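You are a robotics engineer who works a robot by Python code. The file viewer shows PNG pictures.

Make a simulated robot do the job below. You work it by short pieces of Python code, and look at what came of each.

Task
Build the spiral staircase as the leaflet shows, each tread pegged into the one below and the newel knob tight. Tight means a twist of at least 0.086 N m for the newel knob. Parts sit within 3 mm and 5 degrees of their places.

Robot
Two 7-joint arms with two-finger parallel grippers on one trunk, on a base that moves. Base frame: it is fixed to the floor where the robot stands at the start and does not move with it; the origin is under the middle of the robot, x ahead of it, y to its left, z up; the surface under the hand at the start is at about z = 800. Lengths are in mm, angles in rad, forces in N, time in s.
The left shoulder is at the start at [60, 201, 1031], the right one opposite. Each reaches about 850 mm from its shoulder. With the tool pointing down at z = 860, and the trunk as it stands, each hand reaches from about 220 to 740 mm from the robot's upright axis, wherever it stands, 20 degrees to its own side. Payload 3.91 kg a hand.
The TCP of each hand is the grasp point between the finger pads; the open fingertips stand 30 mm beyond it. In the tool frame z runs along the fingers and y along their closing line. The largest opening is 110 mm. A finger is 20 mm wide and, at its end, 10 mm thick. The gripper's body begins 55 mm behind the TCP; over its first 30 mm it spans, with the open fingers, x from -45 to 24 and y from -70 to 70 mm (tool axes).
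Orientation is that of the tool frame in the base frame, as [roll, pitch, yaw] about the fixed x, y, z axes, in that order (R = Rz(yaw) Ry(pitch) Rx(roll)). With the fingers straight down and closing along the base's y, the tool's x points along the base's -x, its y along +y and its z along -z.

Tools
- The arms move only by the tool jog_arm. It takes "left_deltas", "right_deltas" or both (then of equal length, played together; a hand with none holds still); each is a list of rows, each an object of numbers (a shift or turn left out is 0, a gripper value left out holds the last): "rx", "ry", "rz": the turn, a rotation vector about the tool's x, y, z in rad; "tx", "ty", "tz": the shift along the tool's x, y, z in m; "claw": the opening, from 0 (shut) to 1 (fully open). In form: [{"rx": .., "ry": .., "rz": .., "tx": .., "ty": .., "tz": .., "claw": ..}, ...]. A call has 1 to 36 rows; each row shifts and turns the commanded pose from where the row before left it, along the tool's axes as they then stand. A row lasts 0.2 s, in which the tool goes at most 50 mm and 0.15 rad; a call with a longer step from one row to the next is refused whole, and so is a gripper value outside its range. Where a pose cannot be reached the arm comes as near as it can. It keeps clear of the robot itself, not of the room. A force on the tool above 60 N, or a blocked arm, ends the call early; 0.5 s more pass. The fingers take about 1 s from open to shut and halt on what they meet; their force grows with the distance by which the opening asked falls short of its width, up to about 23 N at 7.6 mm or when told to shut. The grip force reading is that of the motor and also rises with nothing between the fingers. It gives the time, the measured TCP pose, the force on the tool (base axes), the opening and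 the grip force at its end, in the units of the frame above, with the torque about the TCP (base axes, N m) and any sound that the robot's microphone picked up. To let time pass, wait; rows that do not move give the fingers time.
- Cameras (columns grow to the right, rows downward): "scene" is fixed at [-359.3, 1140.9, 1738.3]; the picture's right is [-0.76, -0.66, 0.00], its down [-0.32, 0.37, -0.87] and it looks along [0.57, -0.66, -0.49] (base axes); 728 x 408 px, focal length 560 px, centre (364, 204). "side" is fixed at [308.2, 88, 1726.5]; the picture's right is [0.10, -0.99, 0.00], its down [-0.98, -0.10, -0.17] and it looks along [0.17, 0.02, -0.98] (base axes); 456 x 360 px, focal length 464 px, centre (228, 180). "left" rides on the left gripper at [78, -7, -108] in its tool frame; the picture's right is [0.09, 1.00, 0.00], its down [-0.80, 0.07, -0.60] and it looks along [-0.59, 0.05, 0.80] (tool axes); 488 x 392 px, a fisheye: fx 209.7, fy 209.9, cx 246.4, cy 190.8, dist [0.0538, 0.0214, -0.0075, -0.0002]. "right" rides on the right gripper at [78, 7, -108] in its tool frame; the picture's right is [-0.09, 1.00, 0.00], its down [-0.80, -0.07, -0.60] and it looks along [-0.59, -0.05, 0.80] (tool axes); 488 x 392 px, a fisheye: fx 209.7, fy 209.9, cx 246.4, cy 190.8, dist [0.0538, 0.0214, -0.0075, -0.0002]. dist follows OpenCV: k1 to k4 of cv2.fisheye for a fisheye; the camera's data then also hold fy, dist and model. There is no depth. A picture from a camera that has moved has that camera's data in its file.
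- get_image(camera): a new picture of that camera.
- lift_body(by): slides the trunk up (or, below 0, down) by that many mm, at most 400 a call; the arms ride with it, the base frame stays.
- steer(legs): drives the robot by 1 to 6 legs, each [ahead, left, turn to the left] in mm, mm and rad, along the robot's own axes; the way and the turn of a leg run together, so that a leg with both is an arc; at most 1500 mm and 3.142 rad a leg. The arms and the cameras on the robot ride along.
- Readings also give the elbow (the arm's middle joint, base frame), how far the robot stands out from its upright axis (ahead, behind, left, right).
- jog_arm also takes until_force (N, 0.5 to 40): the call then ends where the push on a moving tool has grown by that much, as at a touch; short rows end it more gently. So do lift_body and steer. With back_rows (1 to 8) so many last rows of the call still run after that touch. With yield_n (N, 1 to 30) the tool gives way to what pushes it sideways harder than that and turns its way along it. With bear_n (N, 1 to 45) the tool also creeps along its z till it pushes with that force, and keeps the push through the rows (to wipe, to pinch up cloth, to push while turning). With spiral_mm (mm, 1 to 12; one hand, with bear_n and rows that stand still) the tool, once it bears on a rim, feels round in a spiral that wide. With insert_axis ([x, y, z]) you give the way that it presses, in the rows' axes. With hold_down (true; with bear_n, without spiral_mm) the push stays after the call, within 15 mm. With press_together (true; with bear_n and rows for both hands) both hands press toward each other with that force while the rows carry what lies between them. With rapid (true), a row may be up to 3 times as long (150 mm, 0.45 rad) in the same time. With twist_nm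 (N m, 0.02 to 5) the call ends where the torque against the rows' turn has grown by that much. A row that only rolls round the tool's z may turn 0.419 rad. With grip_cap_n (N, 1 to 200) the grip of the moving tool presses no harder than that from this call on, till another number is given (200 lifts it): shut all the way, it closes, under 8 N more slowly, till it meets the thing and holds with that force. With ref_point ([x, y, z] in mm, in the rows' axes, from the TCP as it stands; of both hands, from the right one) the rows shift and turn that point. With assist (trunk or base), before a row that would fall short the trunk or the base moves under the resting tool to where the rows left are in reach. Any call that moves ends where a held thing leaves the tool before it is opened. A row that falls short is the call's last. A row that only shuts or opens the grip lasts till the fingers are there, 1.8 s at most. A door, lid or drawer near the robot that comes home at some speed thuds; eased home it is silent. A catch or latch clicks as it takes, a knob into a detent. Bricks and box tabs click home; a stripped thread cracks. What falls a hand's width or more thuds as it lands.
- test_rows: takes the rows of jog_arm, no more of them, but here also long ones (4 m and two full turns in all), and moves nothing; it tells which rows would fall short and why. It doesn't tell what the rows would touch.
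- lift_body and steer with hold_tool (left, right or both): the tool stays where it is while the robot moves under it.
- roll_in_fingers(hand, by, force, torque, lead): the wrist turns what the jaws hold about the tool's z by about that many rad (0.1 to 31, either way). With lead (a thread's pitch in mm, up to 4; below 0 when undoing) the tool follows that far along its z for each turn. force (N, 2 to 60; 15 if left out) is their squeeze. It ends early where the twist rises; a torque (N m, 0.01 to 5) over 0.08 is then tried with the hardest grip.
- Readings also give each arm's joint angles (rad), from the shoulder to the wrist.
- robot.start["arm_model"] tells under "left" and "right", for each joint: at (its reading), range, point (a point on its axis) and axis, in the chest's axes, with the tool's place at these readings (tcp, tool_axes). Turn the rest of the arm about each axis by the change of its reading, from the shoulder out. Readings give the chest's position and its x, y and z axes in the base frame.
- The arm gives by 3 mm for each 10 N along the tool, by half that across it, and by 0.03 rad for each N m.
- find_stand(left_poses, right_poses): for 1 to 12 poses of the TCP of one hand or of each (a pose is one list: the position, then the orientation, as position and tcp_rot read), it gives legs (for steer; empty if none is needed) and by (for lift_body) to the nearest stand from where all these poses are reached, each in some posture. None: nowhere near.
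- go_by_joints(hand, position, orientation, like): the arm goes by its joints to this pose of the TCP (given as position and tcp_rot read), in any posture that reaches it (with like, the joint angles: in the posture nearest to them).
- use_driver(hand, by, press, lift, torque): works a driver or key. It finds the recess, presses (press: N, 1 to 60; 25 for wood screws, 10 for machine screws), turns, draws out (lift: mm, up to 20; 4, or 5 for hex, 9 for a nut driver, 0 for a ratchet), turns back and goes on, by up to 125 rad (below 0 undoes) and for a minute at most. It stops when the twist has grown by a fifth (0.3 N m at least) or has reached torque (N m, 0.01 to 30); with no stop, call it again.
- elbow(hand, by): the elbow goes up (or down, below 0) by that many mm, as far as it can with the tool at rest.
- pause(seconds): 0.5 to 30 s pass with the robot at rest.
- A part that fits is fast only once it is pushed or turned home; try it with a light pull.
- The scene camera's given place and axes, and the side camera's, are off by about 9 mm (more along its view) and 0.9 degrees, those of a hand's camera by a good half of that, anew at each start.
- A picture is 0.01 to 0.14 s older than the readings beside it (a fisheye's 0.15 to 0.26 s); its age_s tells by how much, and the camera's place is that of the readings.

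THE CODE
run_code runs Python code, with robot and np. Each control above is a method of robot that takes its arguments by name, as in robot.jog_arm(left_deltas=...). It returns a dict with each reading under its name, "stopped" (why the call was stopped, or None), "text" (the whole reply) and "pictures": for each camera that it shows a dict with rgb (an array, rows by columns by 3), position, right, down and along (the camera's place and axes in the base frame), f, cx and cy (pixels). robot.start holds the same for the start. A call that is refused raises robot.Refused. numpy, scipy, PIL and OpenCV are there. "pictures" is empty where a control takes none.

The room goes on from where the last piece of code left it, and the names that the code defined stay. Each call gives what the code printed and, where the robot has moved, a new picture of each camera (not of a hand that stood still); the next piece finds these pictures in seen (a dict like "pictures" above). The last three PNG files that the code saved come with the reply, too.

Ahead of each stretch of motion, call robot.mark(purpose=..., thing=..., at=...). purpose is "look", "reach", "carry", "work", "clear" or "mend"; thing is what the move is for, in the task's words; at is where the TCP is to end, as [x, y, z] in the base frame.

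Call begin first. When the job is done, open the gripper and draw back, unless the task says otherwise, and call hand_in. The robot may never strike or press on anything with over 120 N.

Request:
begin()

```text
The code runs in /workdir/runs/start0.
clock: 0.0
left_position: [418.3, 264.7, 1119.1]
left_tcp_rot: [-3.14, -0.002, -3.141]
left_wrist_force: [0.8, 0.1, -0.4]
left_torque: [-0.02, -0.01, -0.01]
left_grip_width: 109.9
left_grasp_force: 0.0
left_joint angles: [-0.113, 0.145, 0.005, 1.541, -0.349, 1.501, 0.15]
left_elbow: [109.3, 310.7, 1343.4]
right_position: [371.9, -69.1, 1084.8]
right_tcp_rot: [3.141, -0.001, -3.141]
right_wrist_force: [-0.1, 0.6, -0.6]
right_torque: [-0.01, 0.0, -0.01]
right_grip_width: 109.8
right_grasp_force: 0.1
right_joint angles: [-0.562, 0.271, 0.047, 1.721, -0.304, 1.367, 0.705]
right_elbow: [136.9, -268.1, 1354.3]
trunk travel left (down, up): [-475.0, 115.0]
robot x, y, heading: [6.1, -4.5, -0.002]
stands out: [463.0, 287.0, 377.0, 339.0]
chest position: [1.2, -0.4, 1031.2]
chest axes: [[1.0, 0.0, -0.0014], [0.0, 1.0, -0.0004], [0.0014, 0.0004, 1.0]]
at 0 s; pictures: scene, right, left, side
```

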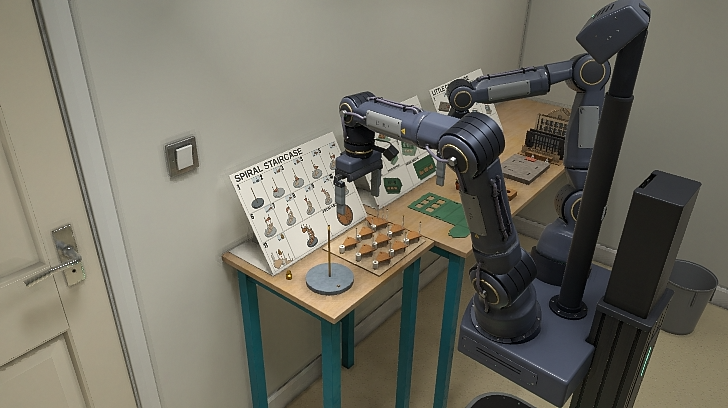

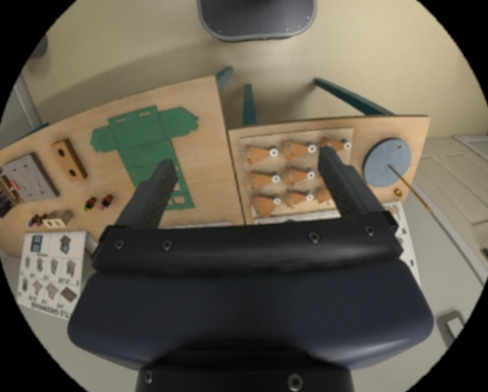

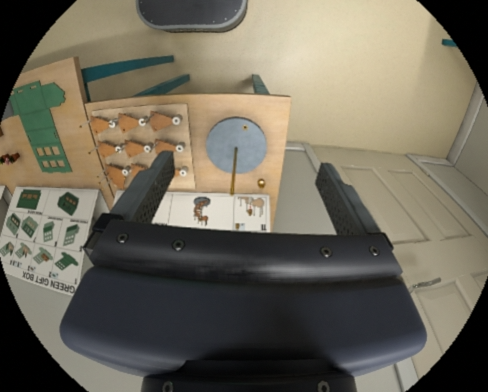

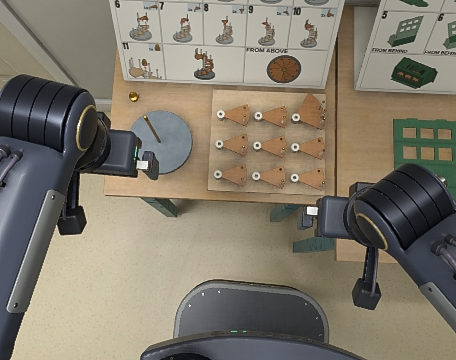

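```python
from PIL import Image
import os
print(robot.start.keys())
P=robot.start['pictures']
for k,v in P.items():
    print(k,{a:(b if a!='rgb' else b.shape) for a,b in v.items()})
def crop(pic,box,s,name,interp=Image.LANCZOS):
    im=Image.fromarray(pic['rgb'] if isinstance(pic,dict) else pic).crop(box)
    im=im.resize((int(im.width*s),int(im.height*s)),interp); im.save(name)
crop(P['scene'],(220,120,440,310),5,'a.png')
crop(P['side'],(100,0,350,200),5,'b.png')
crop(P['left'],(70,80,310,240),5,'c.png')
print(robot.start['arm_model'])
```

```text
dict_keys(['stopped', 'text', 'clock', 'left_position', 'left_tcp_rot', 'left_wrist_force', 'left_torque', 'left_grip_width', 'left_grasp_force', 'left_joint angles', 'left_elbow', 'right_position', 'right_tcp_rot', 'right_wrist_force', 'right_torque', 'right_grip_width', 'right_grasp_force', 'right_joint angles', 'right_elbow', 'trunk travel left (down, up)', 'robot x, y, heading', 'stands out', 'chest position', 'chest axes', 'pictures', 'arm_model'])
scene {'position': array([-359.3, 1140.9, 1738.3]), 'right': array([-0.7556, -0.655 ,  0.    ]), 'down': array([-0.3241,  0.3738, -0.869 ]), 'along': array([ 0.5692, -0.6567, -0.4947]), 'f': 560.5, 'cx': 364.0, 'cy': 204.0, 'age_s': 0.035, 'rgb': (408, 728, 3)}
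right {'position': array([ 293.2,  -62.6, 1194.3]), 'right': array([ 8.670e-02,  9.962e-01, -6.000e-04]), 'down': array([ 0.8022, -0.0695,  0.593 ]), 'along': array([ 0.5907, -0.0518, -0.8052]), 'f': 209.7, 'cx': 246.4, 'cy': 190.8, 'fy': 209.9, 'dist': array([ 0.0538,  0.0214, -0.0075, -0.0002]), 'model': 'fisheye', 'age_s': 0.201, 'rgb': (392, 488, 3)}
left {'position': array([ 338.5,  258. , 1227.7]), 'right': array([-8.710e-02,  9.962e-01, -6.000e-04]), 'down': array([0.8012, 0.0704, 0.5942]), 'along': array([ 0.592 ,  0.0512, -0.8043]), 'f': 209.7, 'cx': 246.4, 'cy': 190.8, 'fy': 209.9, 'dist': array([ 0.0538,  0.0214, -0.0075, -0.0002]), 'model': 'fisheye', 'age_s': 0.197, 'rgb': (392, 488, 3)}
side {'position': array([ 308.2,   88. , 1726.5]), 'right': array([ 0.1006, -0.9949,  0.    ]), 'down': array([-0.9797, -0.099 , -0.1744]), 'along': array([ 0.1735,  0.0175, -0.9847]), 'f': 464.1, 'cx': 228.0, 'cy': 180.0, 'age_s': 0.034, 'rgb': (360, 456, 3)}
{'left': {'at': [-0.1131, 0.14521, 0.00489, 1.54165, -0.34907, 1.50151, 0.15045], 'range': [[-2.25147, 2.25147], [-1.46608, 2.05949], [-2.56563, 2.56563], [0.03491, 2.6529], [-2.86234, 2.86234], [-2.00713, 2.00713], [-3.00197, 3.00197]], 'point': [[58.8, 145.9, -150.8], [58.6, 201.0, 0.4], [73.0, 233.8, 95.2], [106.7, 310.4, 316.6], [205.2, 295.4, 309.8], [414.5, 263.7, 295.5], [414.6, 263.7, 225.5]], 'axis': [[-0.0013, 0.3425, 0.9395], [0.1134, 0.9335, -0.3402], [-0.1425, -0.3236, -0.9354], [0.1182, 0.9327, -0.3406], [-0.9865, 0.1496, 0.0674], [0.15, 0.9887, 0.0007], [-0.0019, -0.0004, 1.0]], 'slides': [False, False, False, False, False, False, False], 'tcp': [414.9, 263.8, 90.5], 'tool_axes': [[-1.0, 0.0, -0.0019], [0.0, 1.0, 0.0004], [0.0019, 0.0004, -1.0]]}, 'right': {'at': [-0.56269, 0.27018, 0.048, 1.72055, -0.30439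, 1.36694, 0.70476], 'range': [[-2.25147, 2.25147], [-1.46608, 2.05949], [-2.56563, 2.56563], [0.03491, 2.6529], [-2.86234, 2.86234], [-2.00713, 2.00713], [-3.00197, 3.00197]], 'point': [[58.8, -146.6, -150.9], [58.6, -201.8, 0.2], [81.3, -221.8, 97.0], [134.4, -268.4, 322.8], [208.9, -205.1, 302.8], [367.3, -70.5, 260.1], [367.4, -70.4, 190.1]], 'axis': [[0.0013, 0.3433, -0.9392], [-0.5339, 0.7944, 0.2896], [0.2244, -0.1971, 0.9544], [-0.5724, 0.766, 0.2928], [0.7464, 0.6345, -0.2008], [-0.6478, 0.7618, -0.0008], [0.0017, 0.0004, -1.0]], 'slides': [False, False, False, False, False, False, False], 'tcp': [367.6, -70.4, 55.1], 'tool_axes': [[-1.0, 0.0001, -0.0017], [0.0001, 1.0, 0.0004], [0.0017, 0.0004, -1.0]]}}
at 0 s; pictures: a.png, b.png, c.png
```

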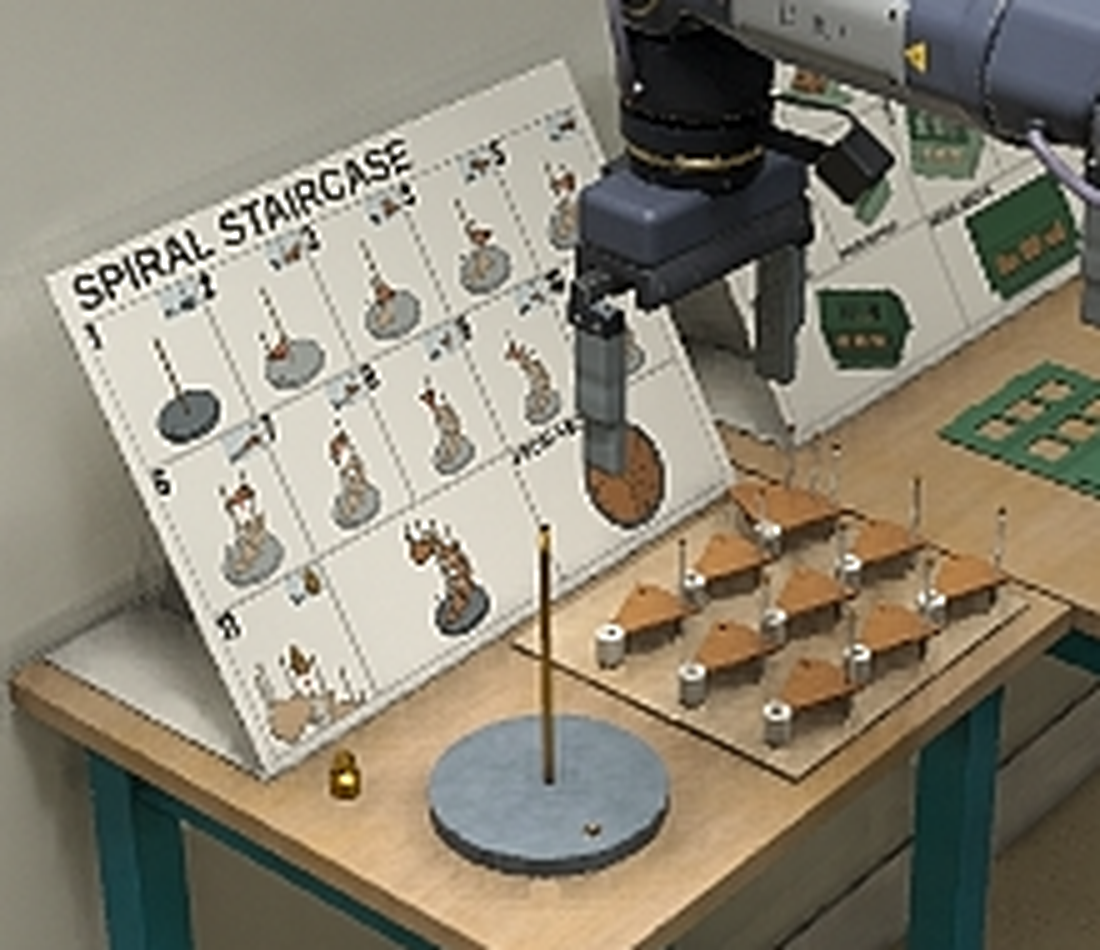

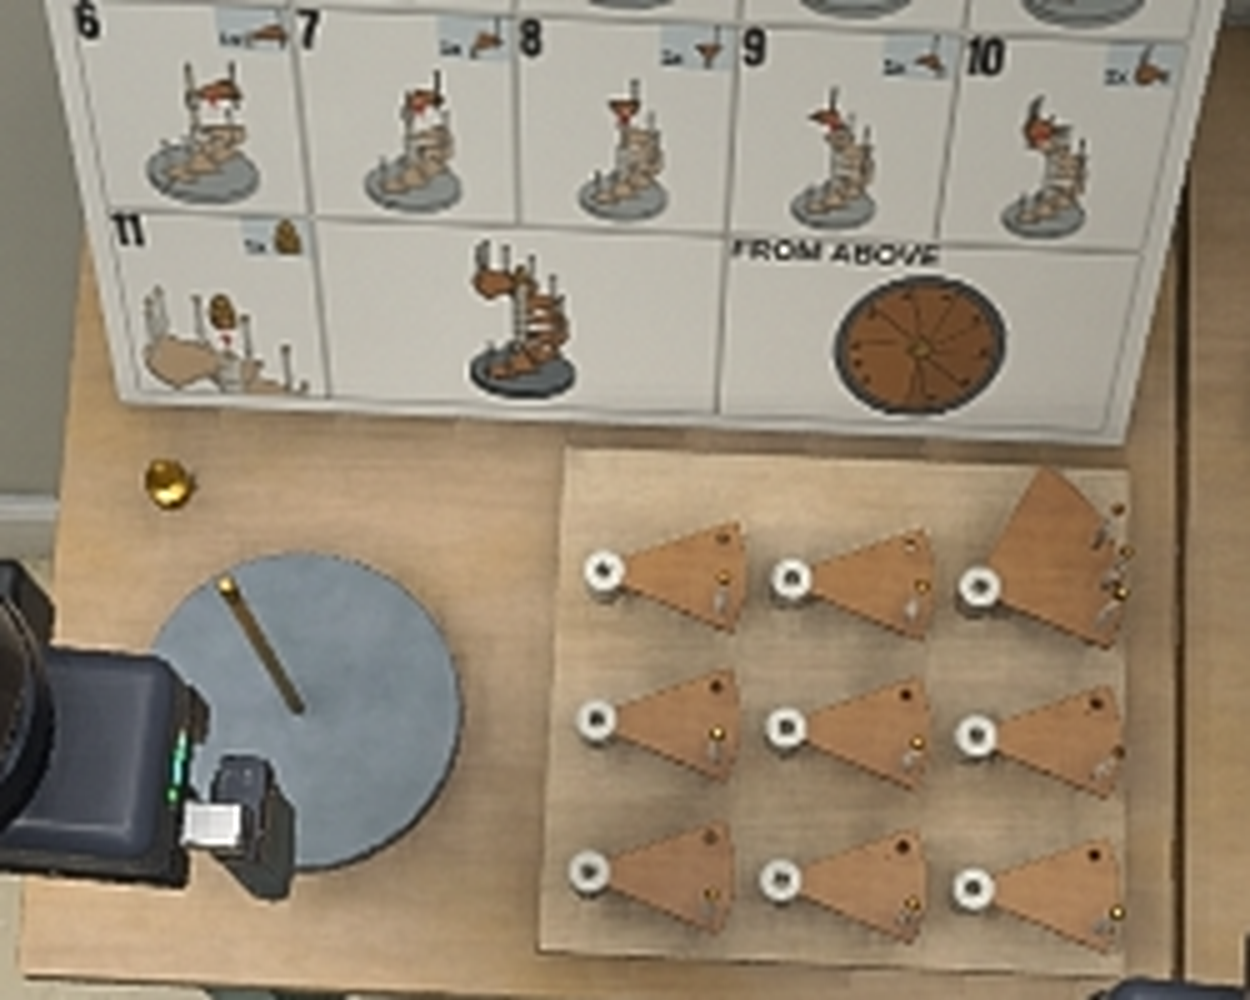

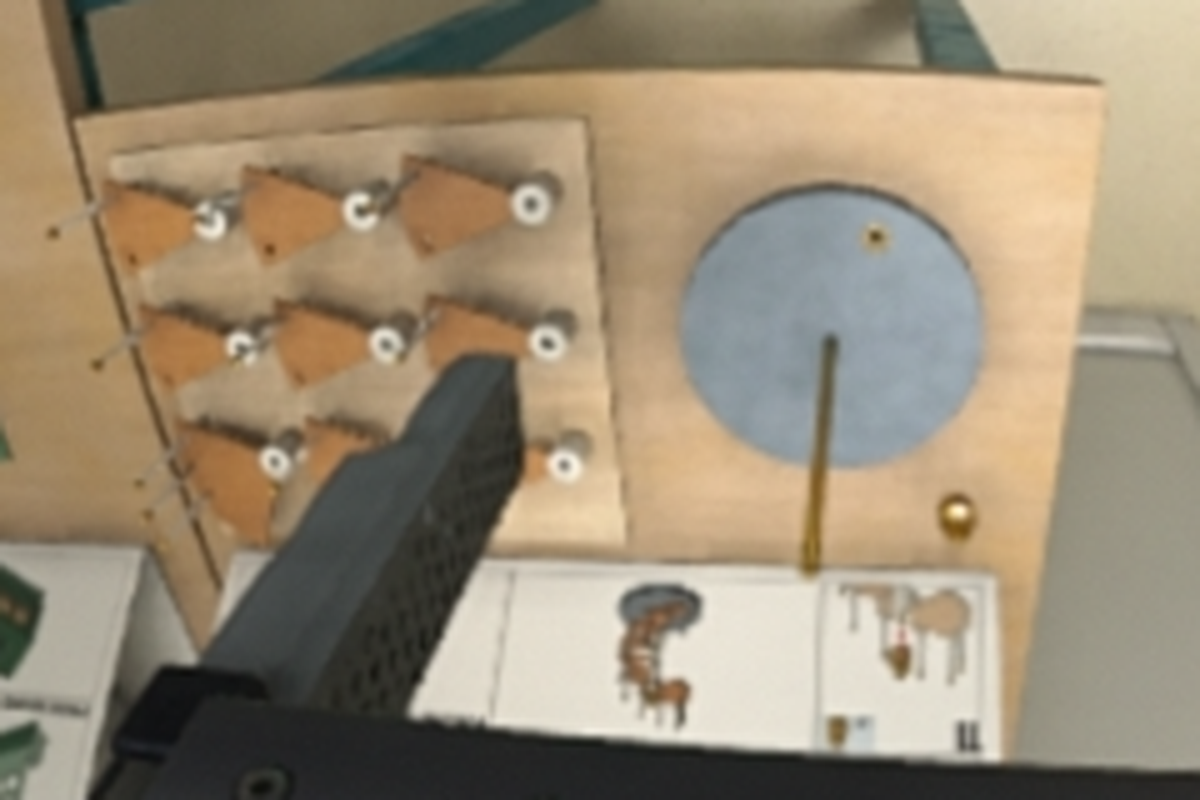

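```python
import time
def avg(cam,n=8):
    ps=[]
    for i in range(n):
        r=robot.get_image(camera=cam)
        p=r['pictures'][cam]; ps.append(p['rgb'].astype(float))
    q=dict(p); q['rgb']=np.clip(np.mean(ps,0)+.5,0,255).astype(np.uint8); q['std']=np.std(ps,0).mean()
    return q
A0={c:avg(c,8) for c in ['scene','side','left','right']}
for c in A0: print(c,A0[c]['std'],A0[c]['position'])
crop(A0['scene'],(225,130,365,280),8,'a.png',Image.BICUBIC)
crop(A0['scene'],(295,205,435,305),9,'b.png',Image.BICUBIC)
crop(A0['side'],(205,85,335,195),9,'c.png',Image.BICUBIC)
print(r['text'] if 'r' in dir() else '')
```

```text
scene 0.6900583052412865 [-359.3 1140.9 1738.3]
side 0.6904353290107257 [ 308.2   88.  1726.5]
left 4.847289097503201 [ 338.5  258.  1227.7]
right 3.7815286868247946 [ 293.2  -62.6 1194.3]
at 0 s; pictures: a.png, b.png, c.png
```

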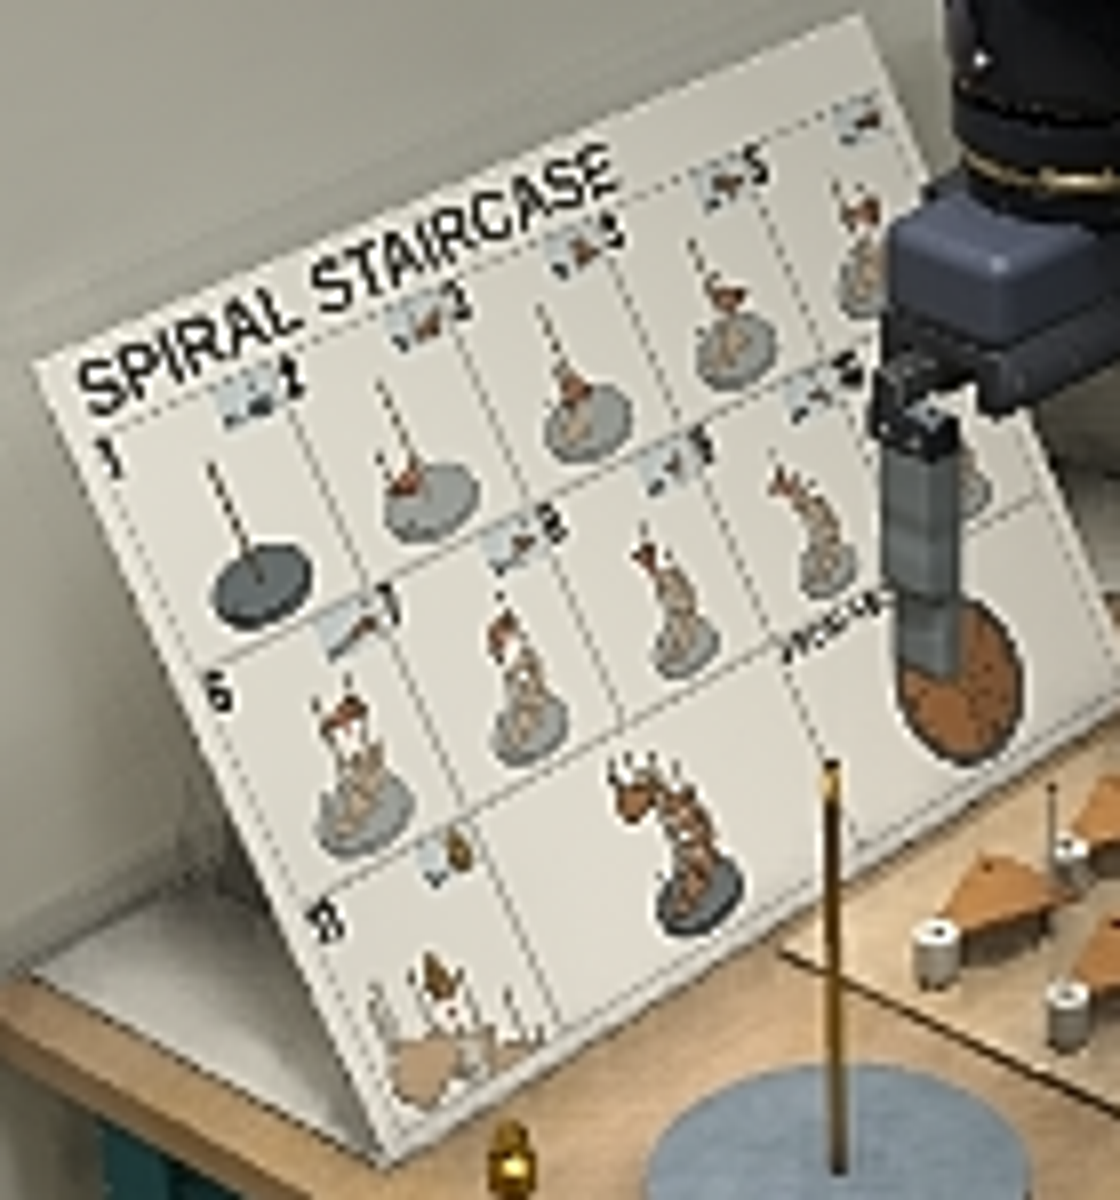

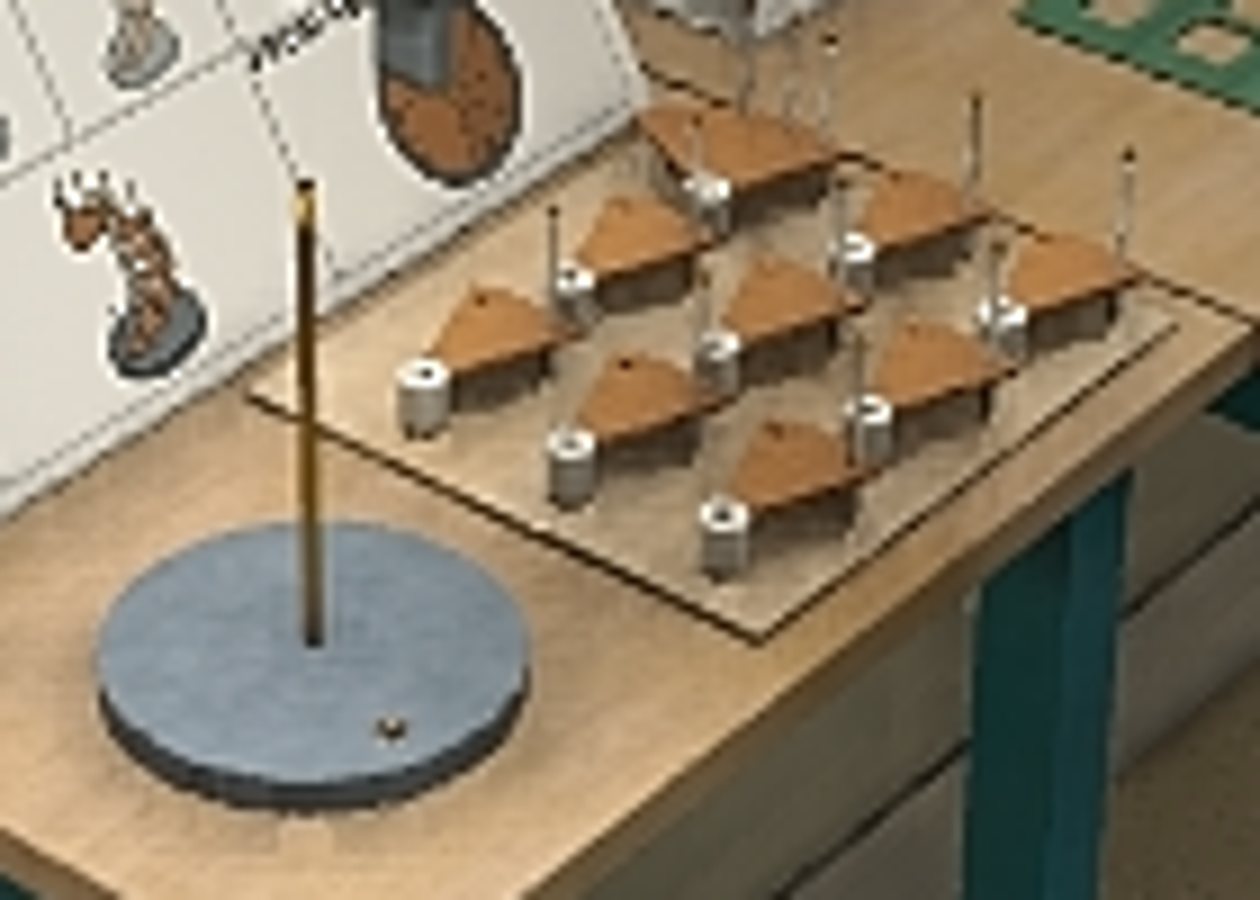

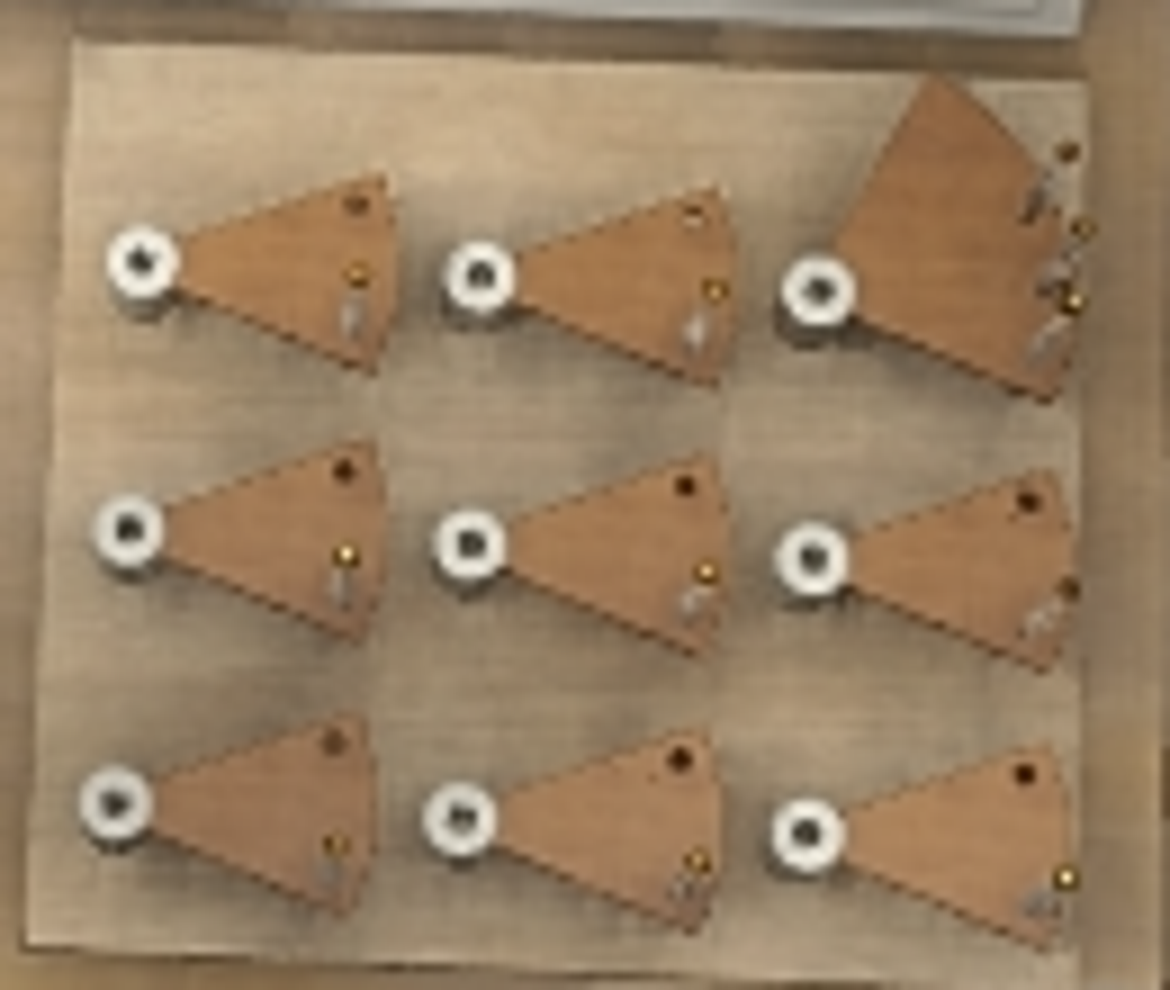

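```python
import cv2
from PIL import ImageDraw
from scipy.spatial.transform import Rotation as Rot
from scipy.optimize import least_squares
def camR(p): return np.array([p['right'],p['down'],p['along']],float)  # rows
def ortho(R):
    U,S,V=np.linalg.svd(R); return U@V
def proj(p,X):
    X=np.atleast_2d(np.array(X,float)); c=(X-np.array(p['position']))@ortho(camR(p)).T
    if p.get('model')=='fisheye':
        r=np.hypot(c[:,0],c[:,1]); th=np.arctan2(r,c[:,2]); k=p['dist']
        td=th*(1+k[0]*th**2+k[1]*th**4+k[2]*th**6+k[3]*th**8)
        s=td/np.maximum(r,1e-9)
        return np.c_[p['f']*c[:,0]*s+p['cx'],p['fy']*c[:,1]*s+p['cy']]
    return np.c_[p['f']*c[:,0]/c[:,2]+p['cx'],p['f']*c[:,1]/c[:,2]+p['cy']]
def ray(p,uv):
    uv=np.atleast_2d(np.array(uv,float))
    if p.get('model')=='fisheye':
        x=(uv[:,0]-p['cx'])/p['f']; y=(uv[:,1]-p['cy'])/p['fy']; td=np.hypot(x,y); k=p['dist']; th=td.copy()
        for i in range(20):
            f=th*(1+k[0]*th**2+k[1]*th**4+k[2]*th**6+k[3]*th**8)-td
            d=1+3*k[0]*th**2+5*k[1]*th**4+7*k[2]*th**6+9*k[3]*th**8
            th-=f/d
        s=np.sin(th)/np.maximum(td,1e-9); c=np.c_[x*s,y*s,np.cos(th)]
    else:
        c=np.c_[(uv[:,0]-p['cx'])/p['f'],(uv[:,1]-p['cy'])/p['f'],np.ones(len(uv))]
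        c/=np.linalg.norm(c,axis=1)[:,None]
    return c@ortho(camR(p))
def onz(p,uv,z):
    d=ray(p,uv); o=np.array(p['position']); t=(z-o[2])/d[:,2]; return o+d*t[:,None]
def tri(obs):
    A=np.zeros((3,3));b=np.zeros(3)
    for p,uv in obs:
        d=ray(p,uv)[0]; M=np.eye(3)-np.outer(d,d); A+=M; b+=M@np.array(p['position'])
    X=np.linalg.solve(A,b); return X,[np.round(proj(p,X)[0]-uv,1) for p,uv in obs]
def zoom(pic,box,s,name,pts=None,grid=10,lines=None,gamma=1):
    # pixel coords: centre of pixel i is i+0.5 (continuous coords from the corner)
    a=pic['rgb'] if isinstance(pic,dict) else pic
    if gamma!=1: a=(255*(a/255.)**gamma).astype(np.uint8)
    im=Image.fromarray(a).crop(box); im=im.resize((int(im.width*s),int(im.height*s)),Image.BICUBIC)
    d=ImageDraw.Draw(im)
    if grid:
        for x in range((box[0]//grid+1)*grid,box[2],grid):
            d.line([((x-box[0])*s,0),((x-box[0])*s,8)],fill=(255,0,0)); d.text(((x-box[0])*s+2,8),str(x),fill=(255,0,0))
        for y in range((box[1]//grid+1)*grid,box[3],grid):
            d.line([(0,(y-box[1])*s),(8,(y-box[1])*s)],fill=(255,0,0)); d.text((10,(y-box[1])*s-4),str(y),fill=(255,0,0))
    if pts is not None:
        for u,v in np.atleast_2d(pts):
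            x=(u-box[0])*s;y=(v-box[1])*s; d.ellipse([x-2,y-2,x+2,y+2],fill=(255,0,255))
    if lines is not None:
        for L in lines:
            d.line([((u-box[0])*s,(v-box[1])*s) for u,v in L],fill=(0,255,0),width=1)
    im.save(name)
zoom(A0['left'],(80,90,200,200),10,'a.png')
zoom(A0['right'],(230,115,450,225),6,'b.png')
zoom(A0['left'],(190,85,300,205),9,'c.png')
```

```text
at 0 s; pictures: a.png, b.png, c.png
```

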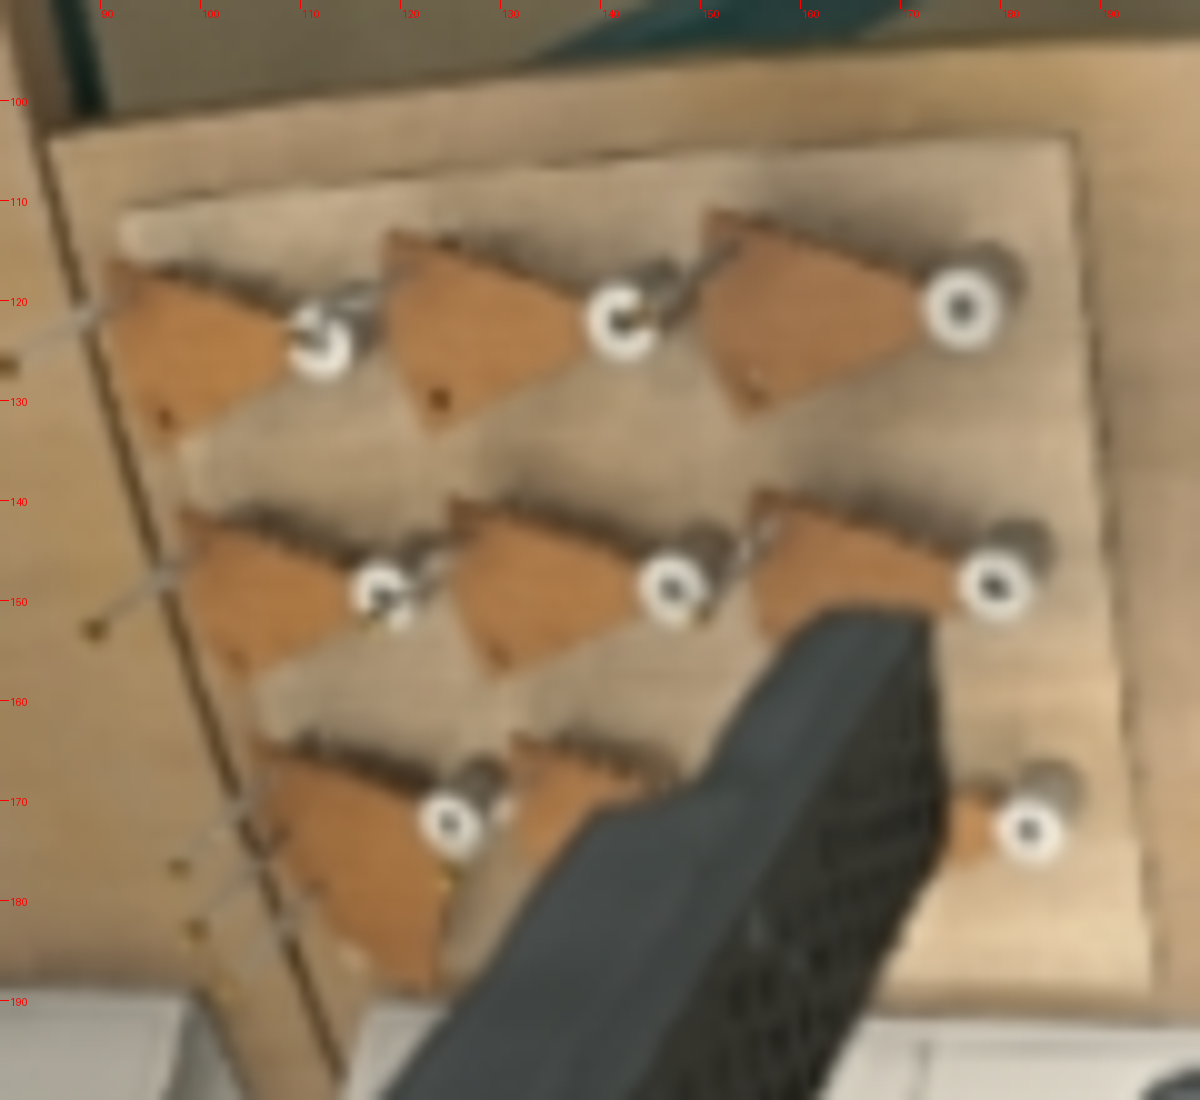

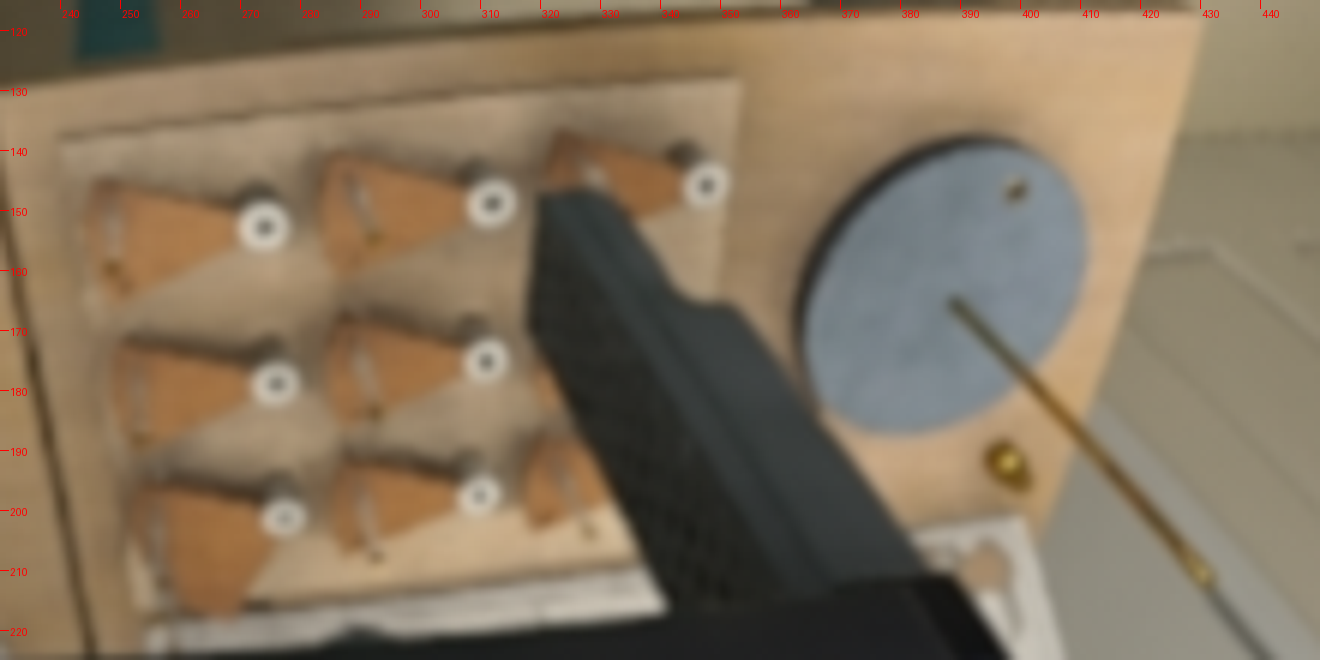

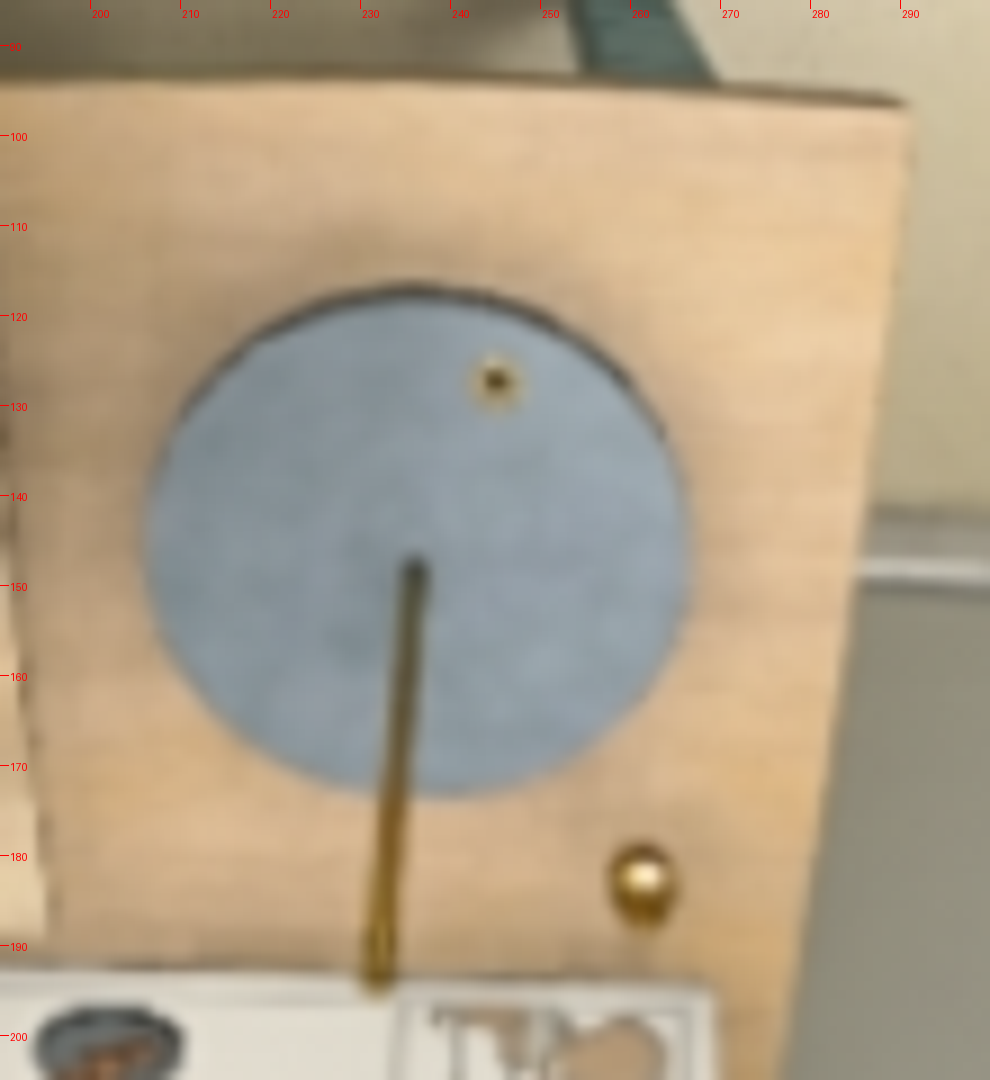

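```python
def cv(o,s,*pts): return [(o[0]+x/s,o[1]+y/s) for x,y in pts]
obs={}
def add(cam,o,s,d):
    for k,(x,y) in d.items(): obs.setdefault(k,{})[cam]=np.array([o[0]+x/s,o[1]+y/s])
add('side',(205,85),9,{'h20':(142,262),'h21':(480,275),'h22':(820,290),'h10':(129,529),'h11':(470,544),'h12':(813,559),'h00':(116,803),'h01':(461,818),'h02':(807,834),
  'o20':(357,204),'o21':(693,214),'o10':(344,470),'o11':(685,486),'o12':(1028,501),'o00':(334,742),'o01':(680,759),'o02':(1025,774),
  'b20':(358,275),'b21':(714,290),'b10':(346,555),'b11':(707,572),'b12':(1070,588),'b00':(336,845),'b01':(697,861),'b02':(1066,878),'t00':(27,945),'t20':(73,40)})
add('side',(100,0),5,{'pb':(299,710),'pt':(226,585),'T0':(22,972)})
add('scene',(295,205),9,{'h20':(424,373),'h10':(571,443),'h00':(724,514),'h21':(572,280),'h11':(718,346),'h01':(870,410),'h22':(708,188),'h12':(853,248),'h02':(1003,314),
  'pb':(314,640),'pt':(305,185),'bh':(391,727),'o20':(482,298),'o10':(626,363),'o00':(777,430),'b20':(553,211),'b12':(977,98),'b02':(1129,155),'b01':(999,247),'t00':(760,636),'t20':(246,394)})
add('left',(80,90),10,{'h00':(962,308),'h01':(622,320),'h02':(321,344),'h10':(995,586),'h11':(672,589),'h12':(383,596),'h20':(1029,830),'h22':(449,823),
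  'o00':(757,397),'o01':(439,400),'o02':(165,417),'b02':(5,366),'b12':(95,629),'t00':(1075,135),'t20':(1155,990)})
add('left',(190,85),9,{'pb':(415,568),'pt':(377,983),'bh':(496,381),'T0':(910,103)})
add('right',(230,115),6,{'h02':(264,227),'h01':(492,203),'h00':(706,186),'h12':(276,384),'h11':(486,361),'h22':(284,517),'h21':(480,495),'pb':(954,302),'pt':(1208,582),'bh':(1015,190),
  'b02':(112,268),'b01':(374,238),'b11':(375,413),'b21':(376,555),'t00':(742,78)})
def corr(p,v):
    q=dict(p); R=ortho(camR(p)); R2=Rot.from_rotvec(v[3:]).as_matrix()@R
    q['right'],q['down'],q['along']=R2; q['position']=np.array(p['position'])+R.T@v[:3]; return q
keys=[k for k in obs if len(obs[k])>=2]
cams=['scene','side','left','right']
X0=np.array([tri([(A0[c],uv) for c,uv in obs[k].items()])[0] for k in keys])
sig={'scene':[5,5,8,.009,.009,.009],'side':[5,5,8,.009,.009,.009],'left':[3,3,4,.005,.005,.005],'right':[3,3,4,.005,.005,.005]}
def res(x):
    C={c:corr(A0[c],x[6*i:6*i+6]) for i,c in enumerate(cams)}
    X=x[24:].reshape(-1,3); r=[]
    for i,c in enumerate(cams): r+=list(x[6*i:6*i+6]/np.array(sig[c]))
    for k,Xk in zip(keys,X):
        for c,uv in obs[k].items(): r+=list((proj(C[c],Xk)[0]-uv)/0.35)
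    hz=[X[keys.index(k)][2] for k in keys if k[0]=='h']; r+=list((hz-np.mean(hz))/0.3)
    r+=list((X[keys.index('pb')][:2]-X[keys.index('pt')][:2])/0.5)
    return np.array(r)
s=least_squares(res,np.r_[np.zeros(24),X0.ravel()],loss='soft_l1')
CC={c:s.x[6*i:6*i+6] for i,c in enumerate(cams)}
np.set_printoptions(precision=3,suppress=True,linewidth=160)
print(CC, s.cost)
XX=dict(zip(keys,s.x[24:].reshape(-1,3)))
C0={c:corr(A0[c],CC[c]) for c in cams}
for k in sorted(keys): print(k,XX[k].round(1),{c:(proj(C0[c],XX[k])[0]-uv).round(1).tolist() for c,uv in obs[k].items()})
```

```text
{'scene': array([ 1.669, -0.295,  0.962, -0.01 ,  0.002,  0.016]), 'side': array([-0.255,  0.873, -6.132,  0.003,  0.003, -0.006]), 'left': array([ 0.052,  0.216,  0.905, -0.001, -0.002, -0.002]), 'right': array([ 0.388, -0.015,  0.823,  0.006,  0.003, -0.   ])} 13.208889530425244
T0 [417.7 363.5 764.6] {'side': [0.2, 0.2], 'left': [0.2, 0.3]}
b01 [464.1   2.7 867.7] {'side': [0.1, 0.1], 'scene': [-0.0, 0.1], 'right': [0.1, 0.1]}
b02 [468.  -74.5 867.6] {'side': [0.1, -0.1], 'scene': [0.1, -0.1], 'left': [0.1, -0.0], 'right': [0.1, -0.0]}
b11 [526.8   5.3 867.1] {'side': [0.1, -0.1], 'right': [0.1, -0.1]}
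b12 [530.8 -71.8 865.8] {'side': [-0.0, 0.0], 'scene': [0.0, 0.0], 'left': [-0.0, 0.0]}
b20 [584.8  85.3 868.7] {'side': [-0.0, -0.1], 'scene': [0.1, 0.0]}
b21 [589.6   8.6 865.2] {'side': [-0.0, 0.0], 'right': [-0.0, 0.0]}
bh [483.2 268.6 811.9] {'scene': [0.3, 0.4], 'left': [-0.1, 0.1], 'right': [0.1, 0.2]}
h00 [473.5 127.8 822.3] {'side': [-0.1, -0.1], 'scene': [0.1, 0.1], 'left': [0.0, 0.1], 'right': [-0.1, -0.1]}
h01 [477.   51.3 822.2] {'side': [-0.1, 0.1], 'scene': [-0.1, 0.1], 'left': [-0.1, 0.1], 'right': [-0.0, -0.0]}
h02 [481.1 -25.1 822.2] {'side': [-0.1, -0.1], 'scene': [-0.1, -0.2], 'left': [-0.3, -0.2], 'right': [0.1, -0.0]}
h10 [535.8 130.8 822.2] {'side': [0.0, -0.0], 'scene': [0.0, 0.0], 'left': [0.1, -0.0]}
h11 [539.5  54.3 822.2] {'side': [0.1, 0.0], 'scene': [-0.1, -0.3], 'left': [0.1, -0.1], 'right': [0.0, -0.0]}
h12 [543.4 -22.1 822.3] {'side': [-0.0, -0.0], 'scene': [-0.0, 0.1], 'left': [0.0, -0.0], 'right': [-0.1, -0.0]}
h20 [598.1 133.9 822.3] {'side': [0.1, 0.0], 'scene': [0.0, 0.2], 'left': [0.1, 0.0]}
h21 [601.8  57.6 822.2] {'side': [-0.1, 0.2], 'scene': [-0.1, -0.1], 'right': [-0.1, 0.1]}
h22 [605.7 -19.2 822.2] {'side': [-0.1, 0.1], 'scene': [0.1, 0.0], 'left': [0.0, 0.1], 'right': [-0.0, 0.2]}
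o00 [492.   80.9 822.7] {'side': [-0.0, -0.2], 'scene': [-0.2, -0.1], 'left': [-0.1, -0.7]}
o01 [494.8   4.  822.9] {'side': [0.0, 0.0], 'left': [0.0, 0.0]}
o02 [498.7 -72.5 821.8] {'side': [0.0, 0.1], 'left': [0.0, 0.1]}
o10 [553.7  84.1 822.5] {'side': [0.0, 0.0], 'scene': [-0.1, -0.0]}
o20 [616.2  86.7 822.2] {'side': [0.0, 0.1], 'scene': [-0.1, -0.0]}
pb [531.2 253.2 812.6] {'side': [-0.2, -0.4], 'scene': [0.1, 0.1], 'left': [-0.0, -0.1], 'right': [-0.1, 0.1]}
pt [531.4 253.3 976.5] {'side': [0.0, 0.1], 'scene': [0.0, -0.2], 'left': [-0.0, -0.0], 'right': [0.0, -0.1]}
t00 [442.7 146.4 800.5] {'side': [-0.6, 0.1], 'scene': [-0.1, -0.0], 'left': [-0.3, 0.2], 'right': [-0.1, -0.1]}
t20 [658.2 156.6 799.1] {'side': [0.1, -0.1], 'scene': [0.1, -0.1], 'left': [0.3, -0.2]}
at 0 s; pictures: none, as the robot has not moved
```

```python
S0=robot.start
def Rof(r,h): return Rot.from_euler('xyz',r[h+'_tcp_rot']).as_matrix()
def pof(r,h): return np.array(r[h+'_position'],float)
def boxlines(lo,hi):
    L=[]
    import itertools
    for a in range(3):
        o=[i for i in range(3) if i!=a]
        for u,v in itertools.product([0,1],[0,1]):
            p=np.zeros((2,3)); p[:,a]=[lo[a],hi[a]]; p[:,o[0]]=[lo,hi][u][o[0]]; p[:,o[1]]=[lo,hi][v][o[1]]; L.append(p)
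    return L
def toolL(r,h,cam):
    R=Rof(r,h);p=pof(r,h)
    L=boxlines([-45,-70,-85],[24,70,-55])+[np.array([[0,0,30],[0,0,-205.]])]+[np.array([[0,0,-108],[78,-7 if h=='left' else 7,-108.]])]+boxlines([-10,55,-55],[10,65,30])+boxlines([-10,-65,-55],[10,-55,30])
    return [proj(cam,l@R.T+p) for l in L]
zoom(C0['scene'],(320,85,420,210),9,'a.png',lines=toolL(S0,'left',C0['scene']),gamma=.6)
zoom(C0['side'],(290,160,440,320),7,'b.png',lines=toolL(S0,'right',C0['side']),gamma=.6)
zoom(C0['side'],(20,90,170,250),7,'c.png',lines=toolL(S0,'left',C0['side']),gamma=.6)
# leaflet corners
for nm,a,b in [('BL',(225+383/8,130+1165/8),(100+120/5,400/5)),('BR',(295+650/9,205+103/9),(100+1125/5,443/5))]:
    print(nm,tri([(C0['scene'],np.array(a)),(C0['side'],np.array(b))]))
print(onz(C0['side'],[(104.4,194.4),(336,199)],797))
print(onz(C0['side'],[(250,280)],250),onz(C0['side'],[(250,280)],350))
```

```text
BL (array([661.212, 347.189, 800.669]), [array([0.2, 0.1]), array([-0.2, -0.3])])
BR (array([682.3  , -77.493, 800.924]), [array([0.3, 0.1]), array([-0.2, -0.5])])
[[ 414.465  354.729  797.   ]
 [ 449.712 -114.992  797.   ]]
[[253.283  19.348 250.   ]] [[256.857  23.983 350.   ]]
at 0 s; pictures: a.png, b.png, c.png
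```

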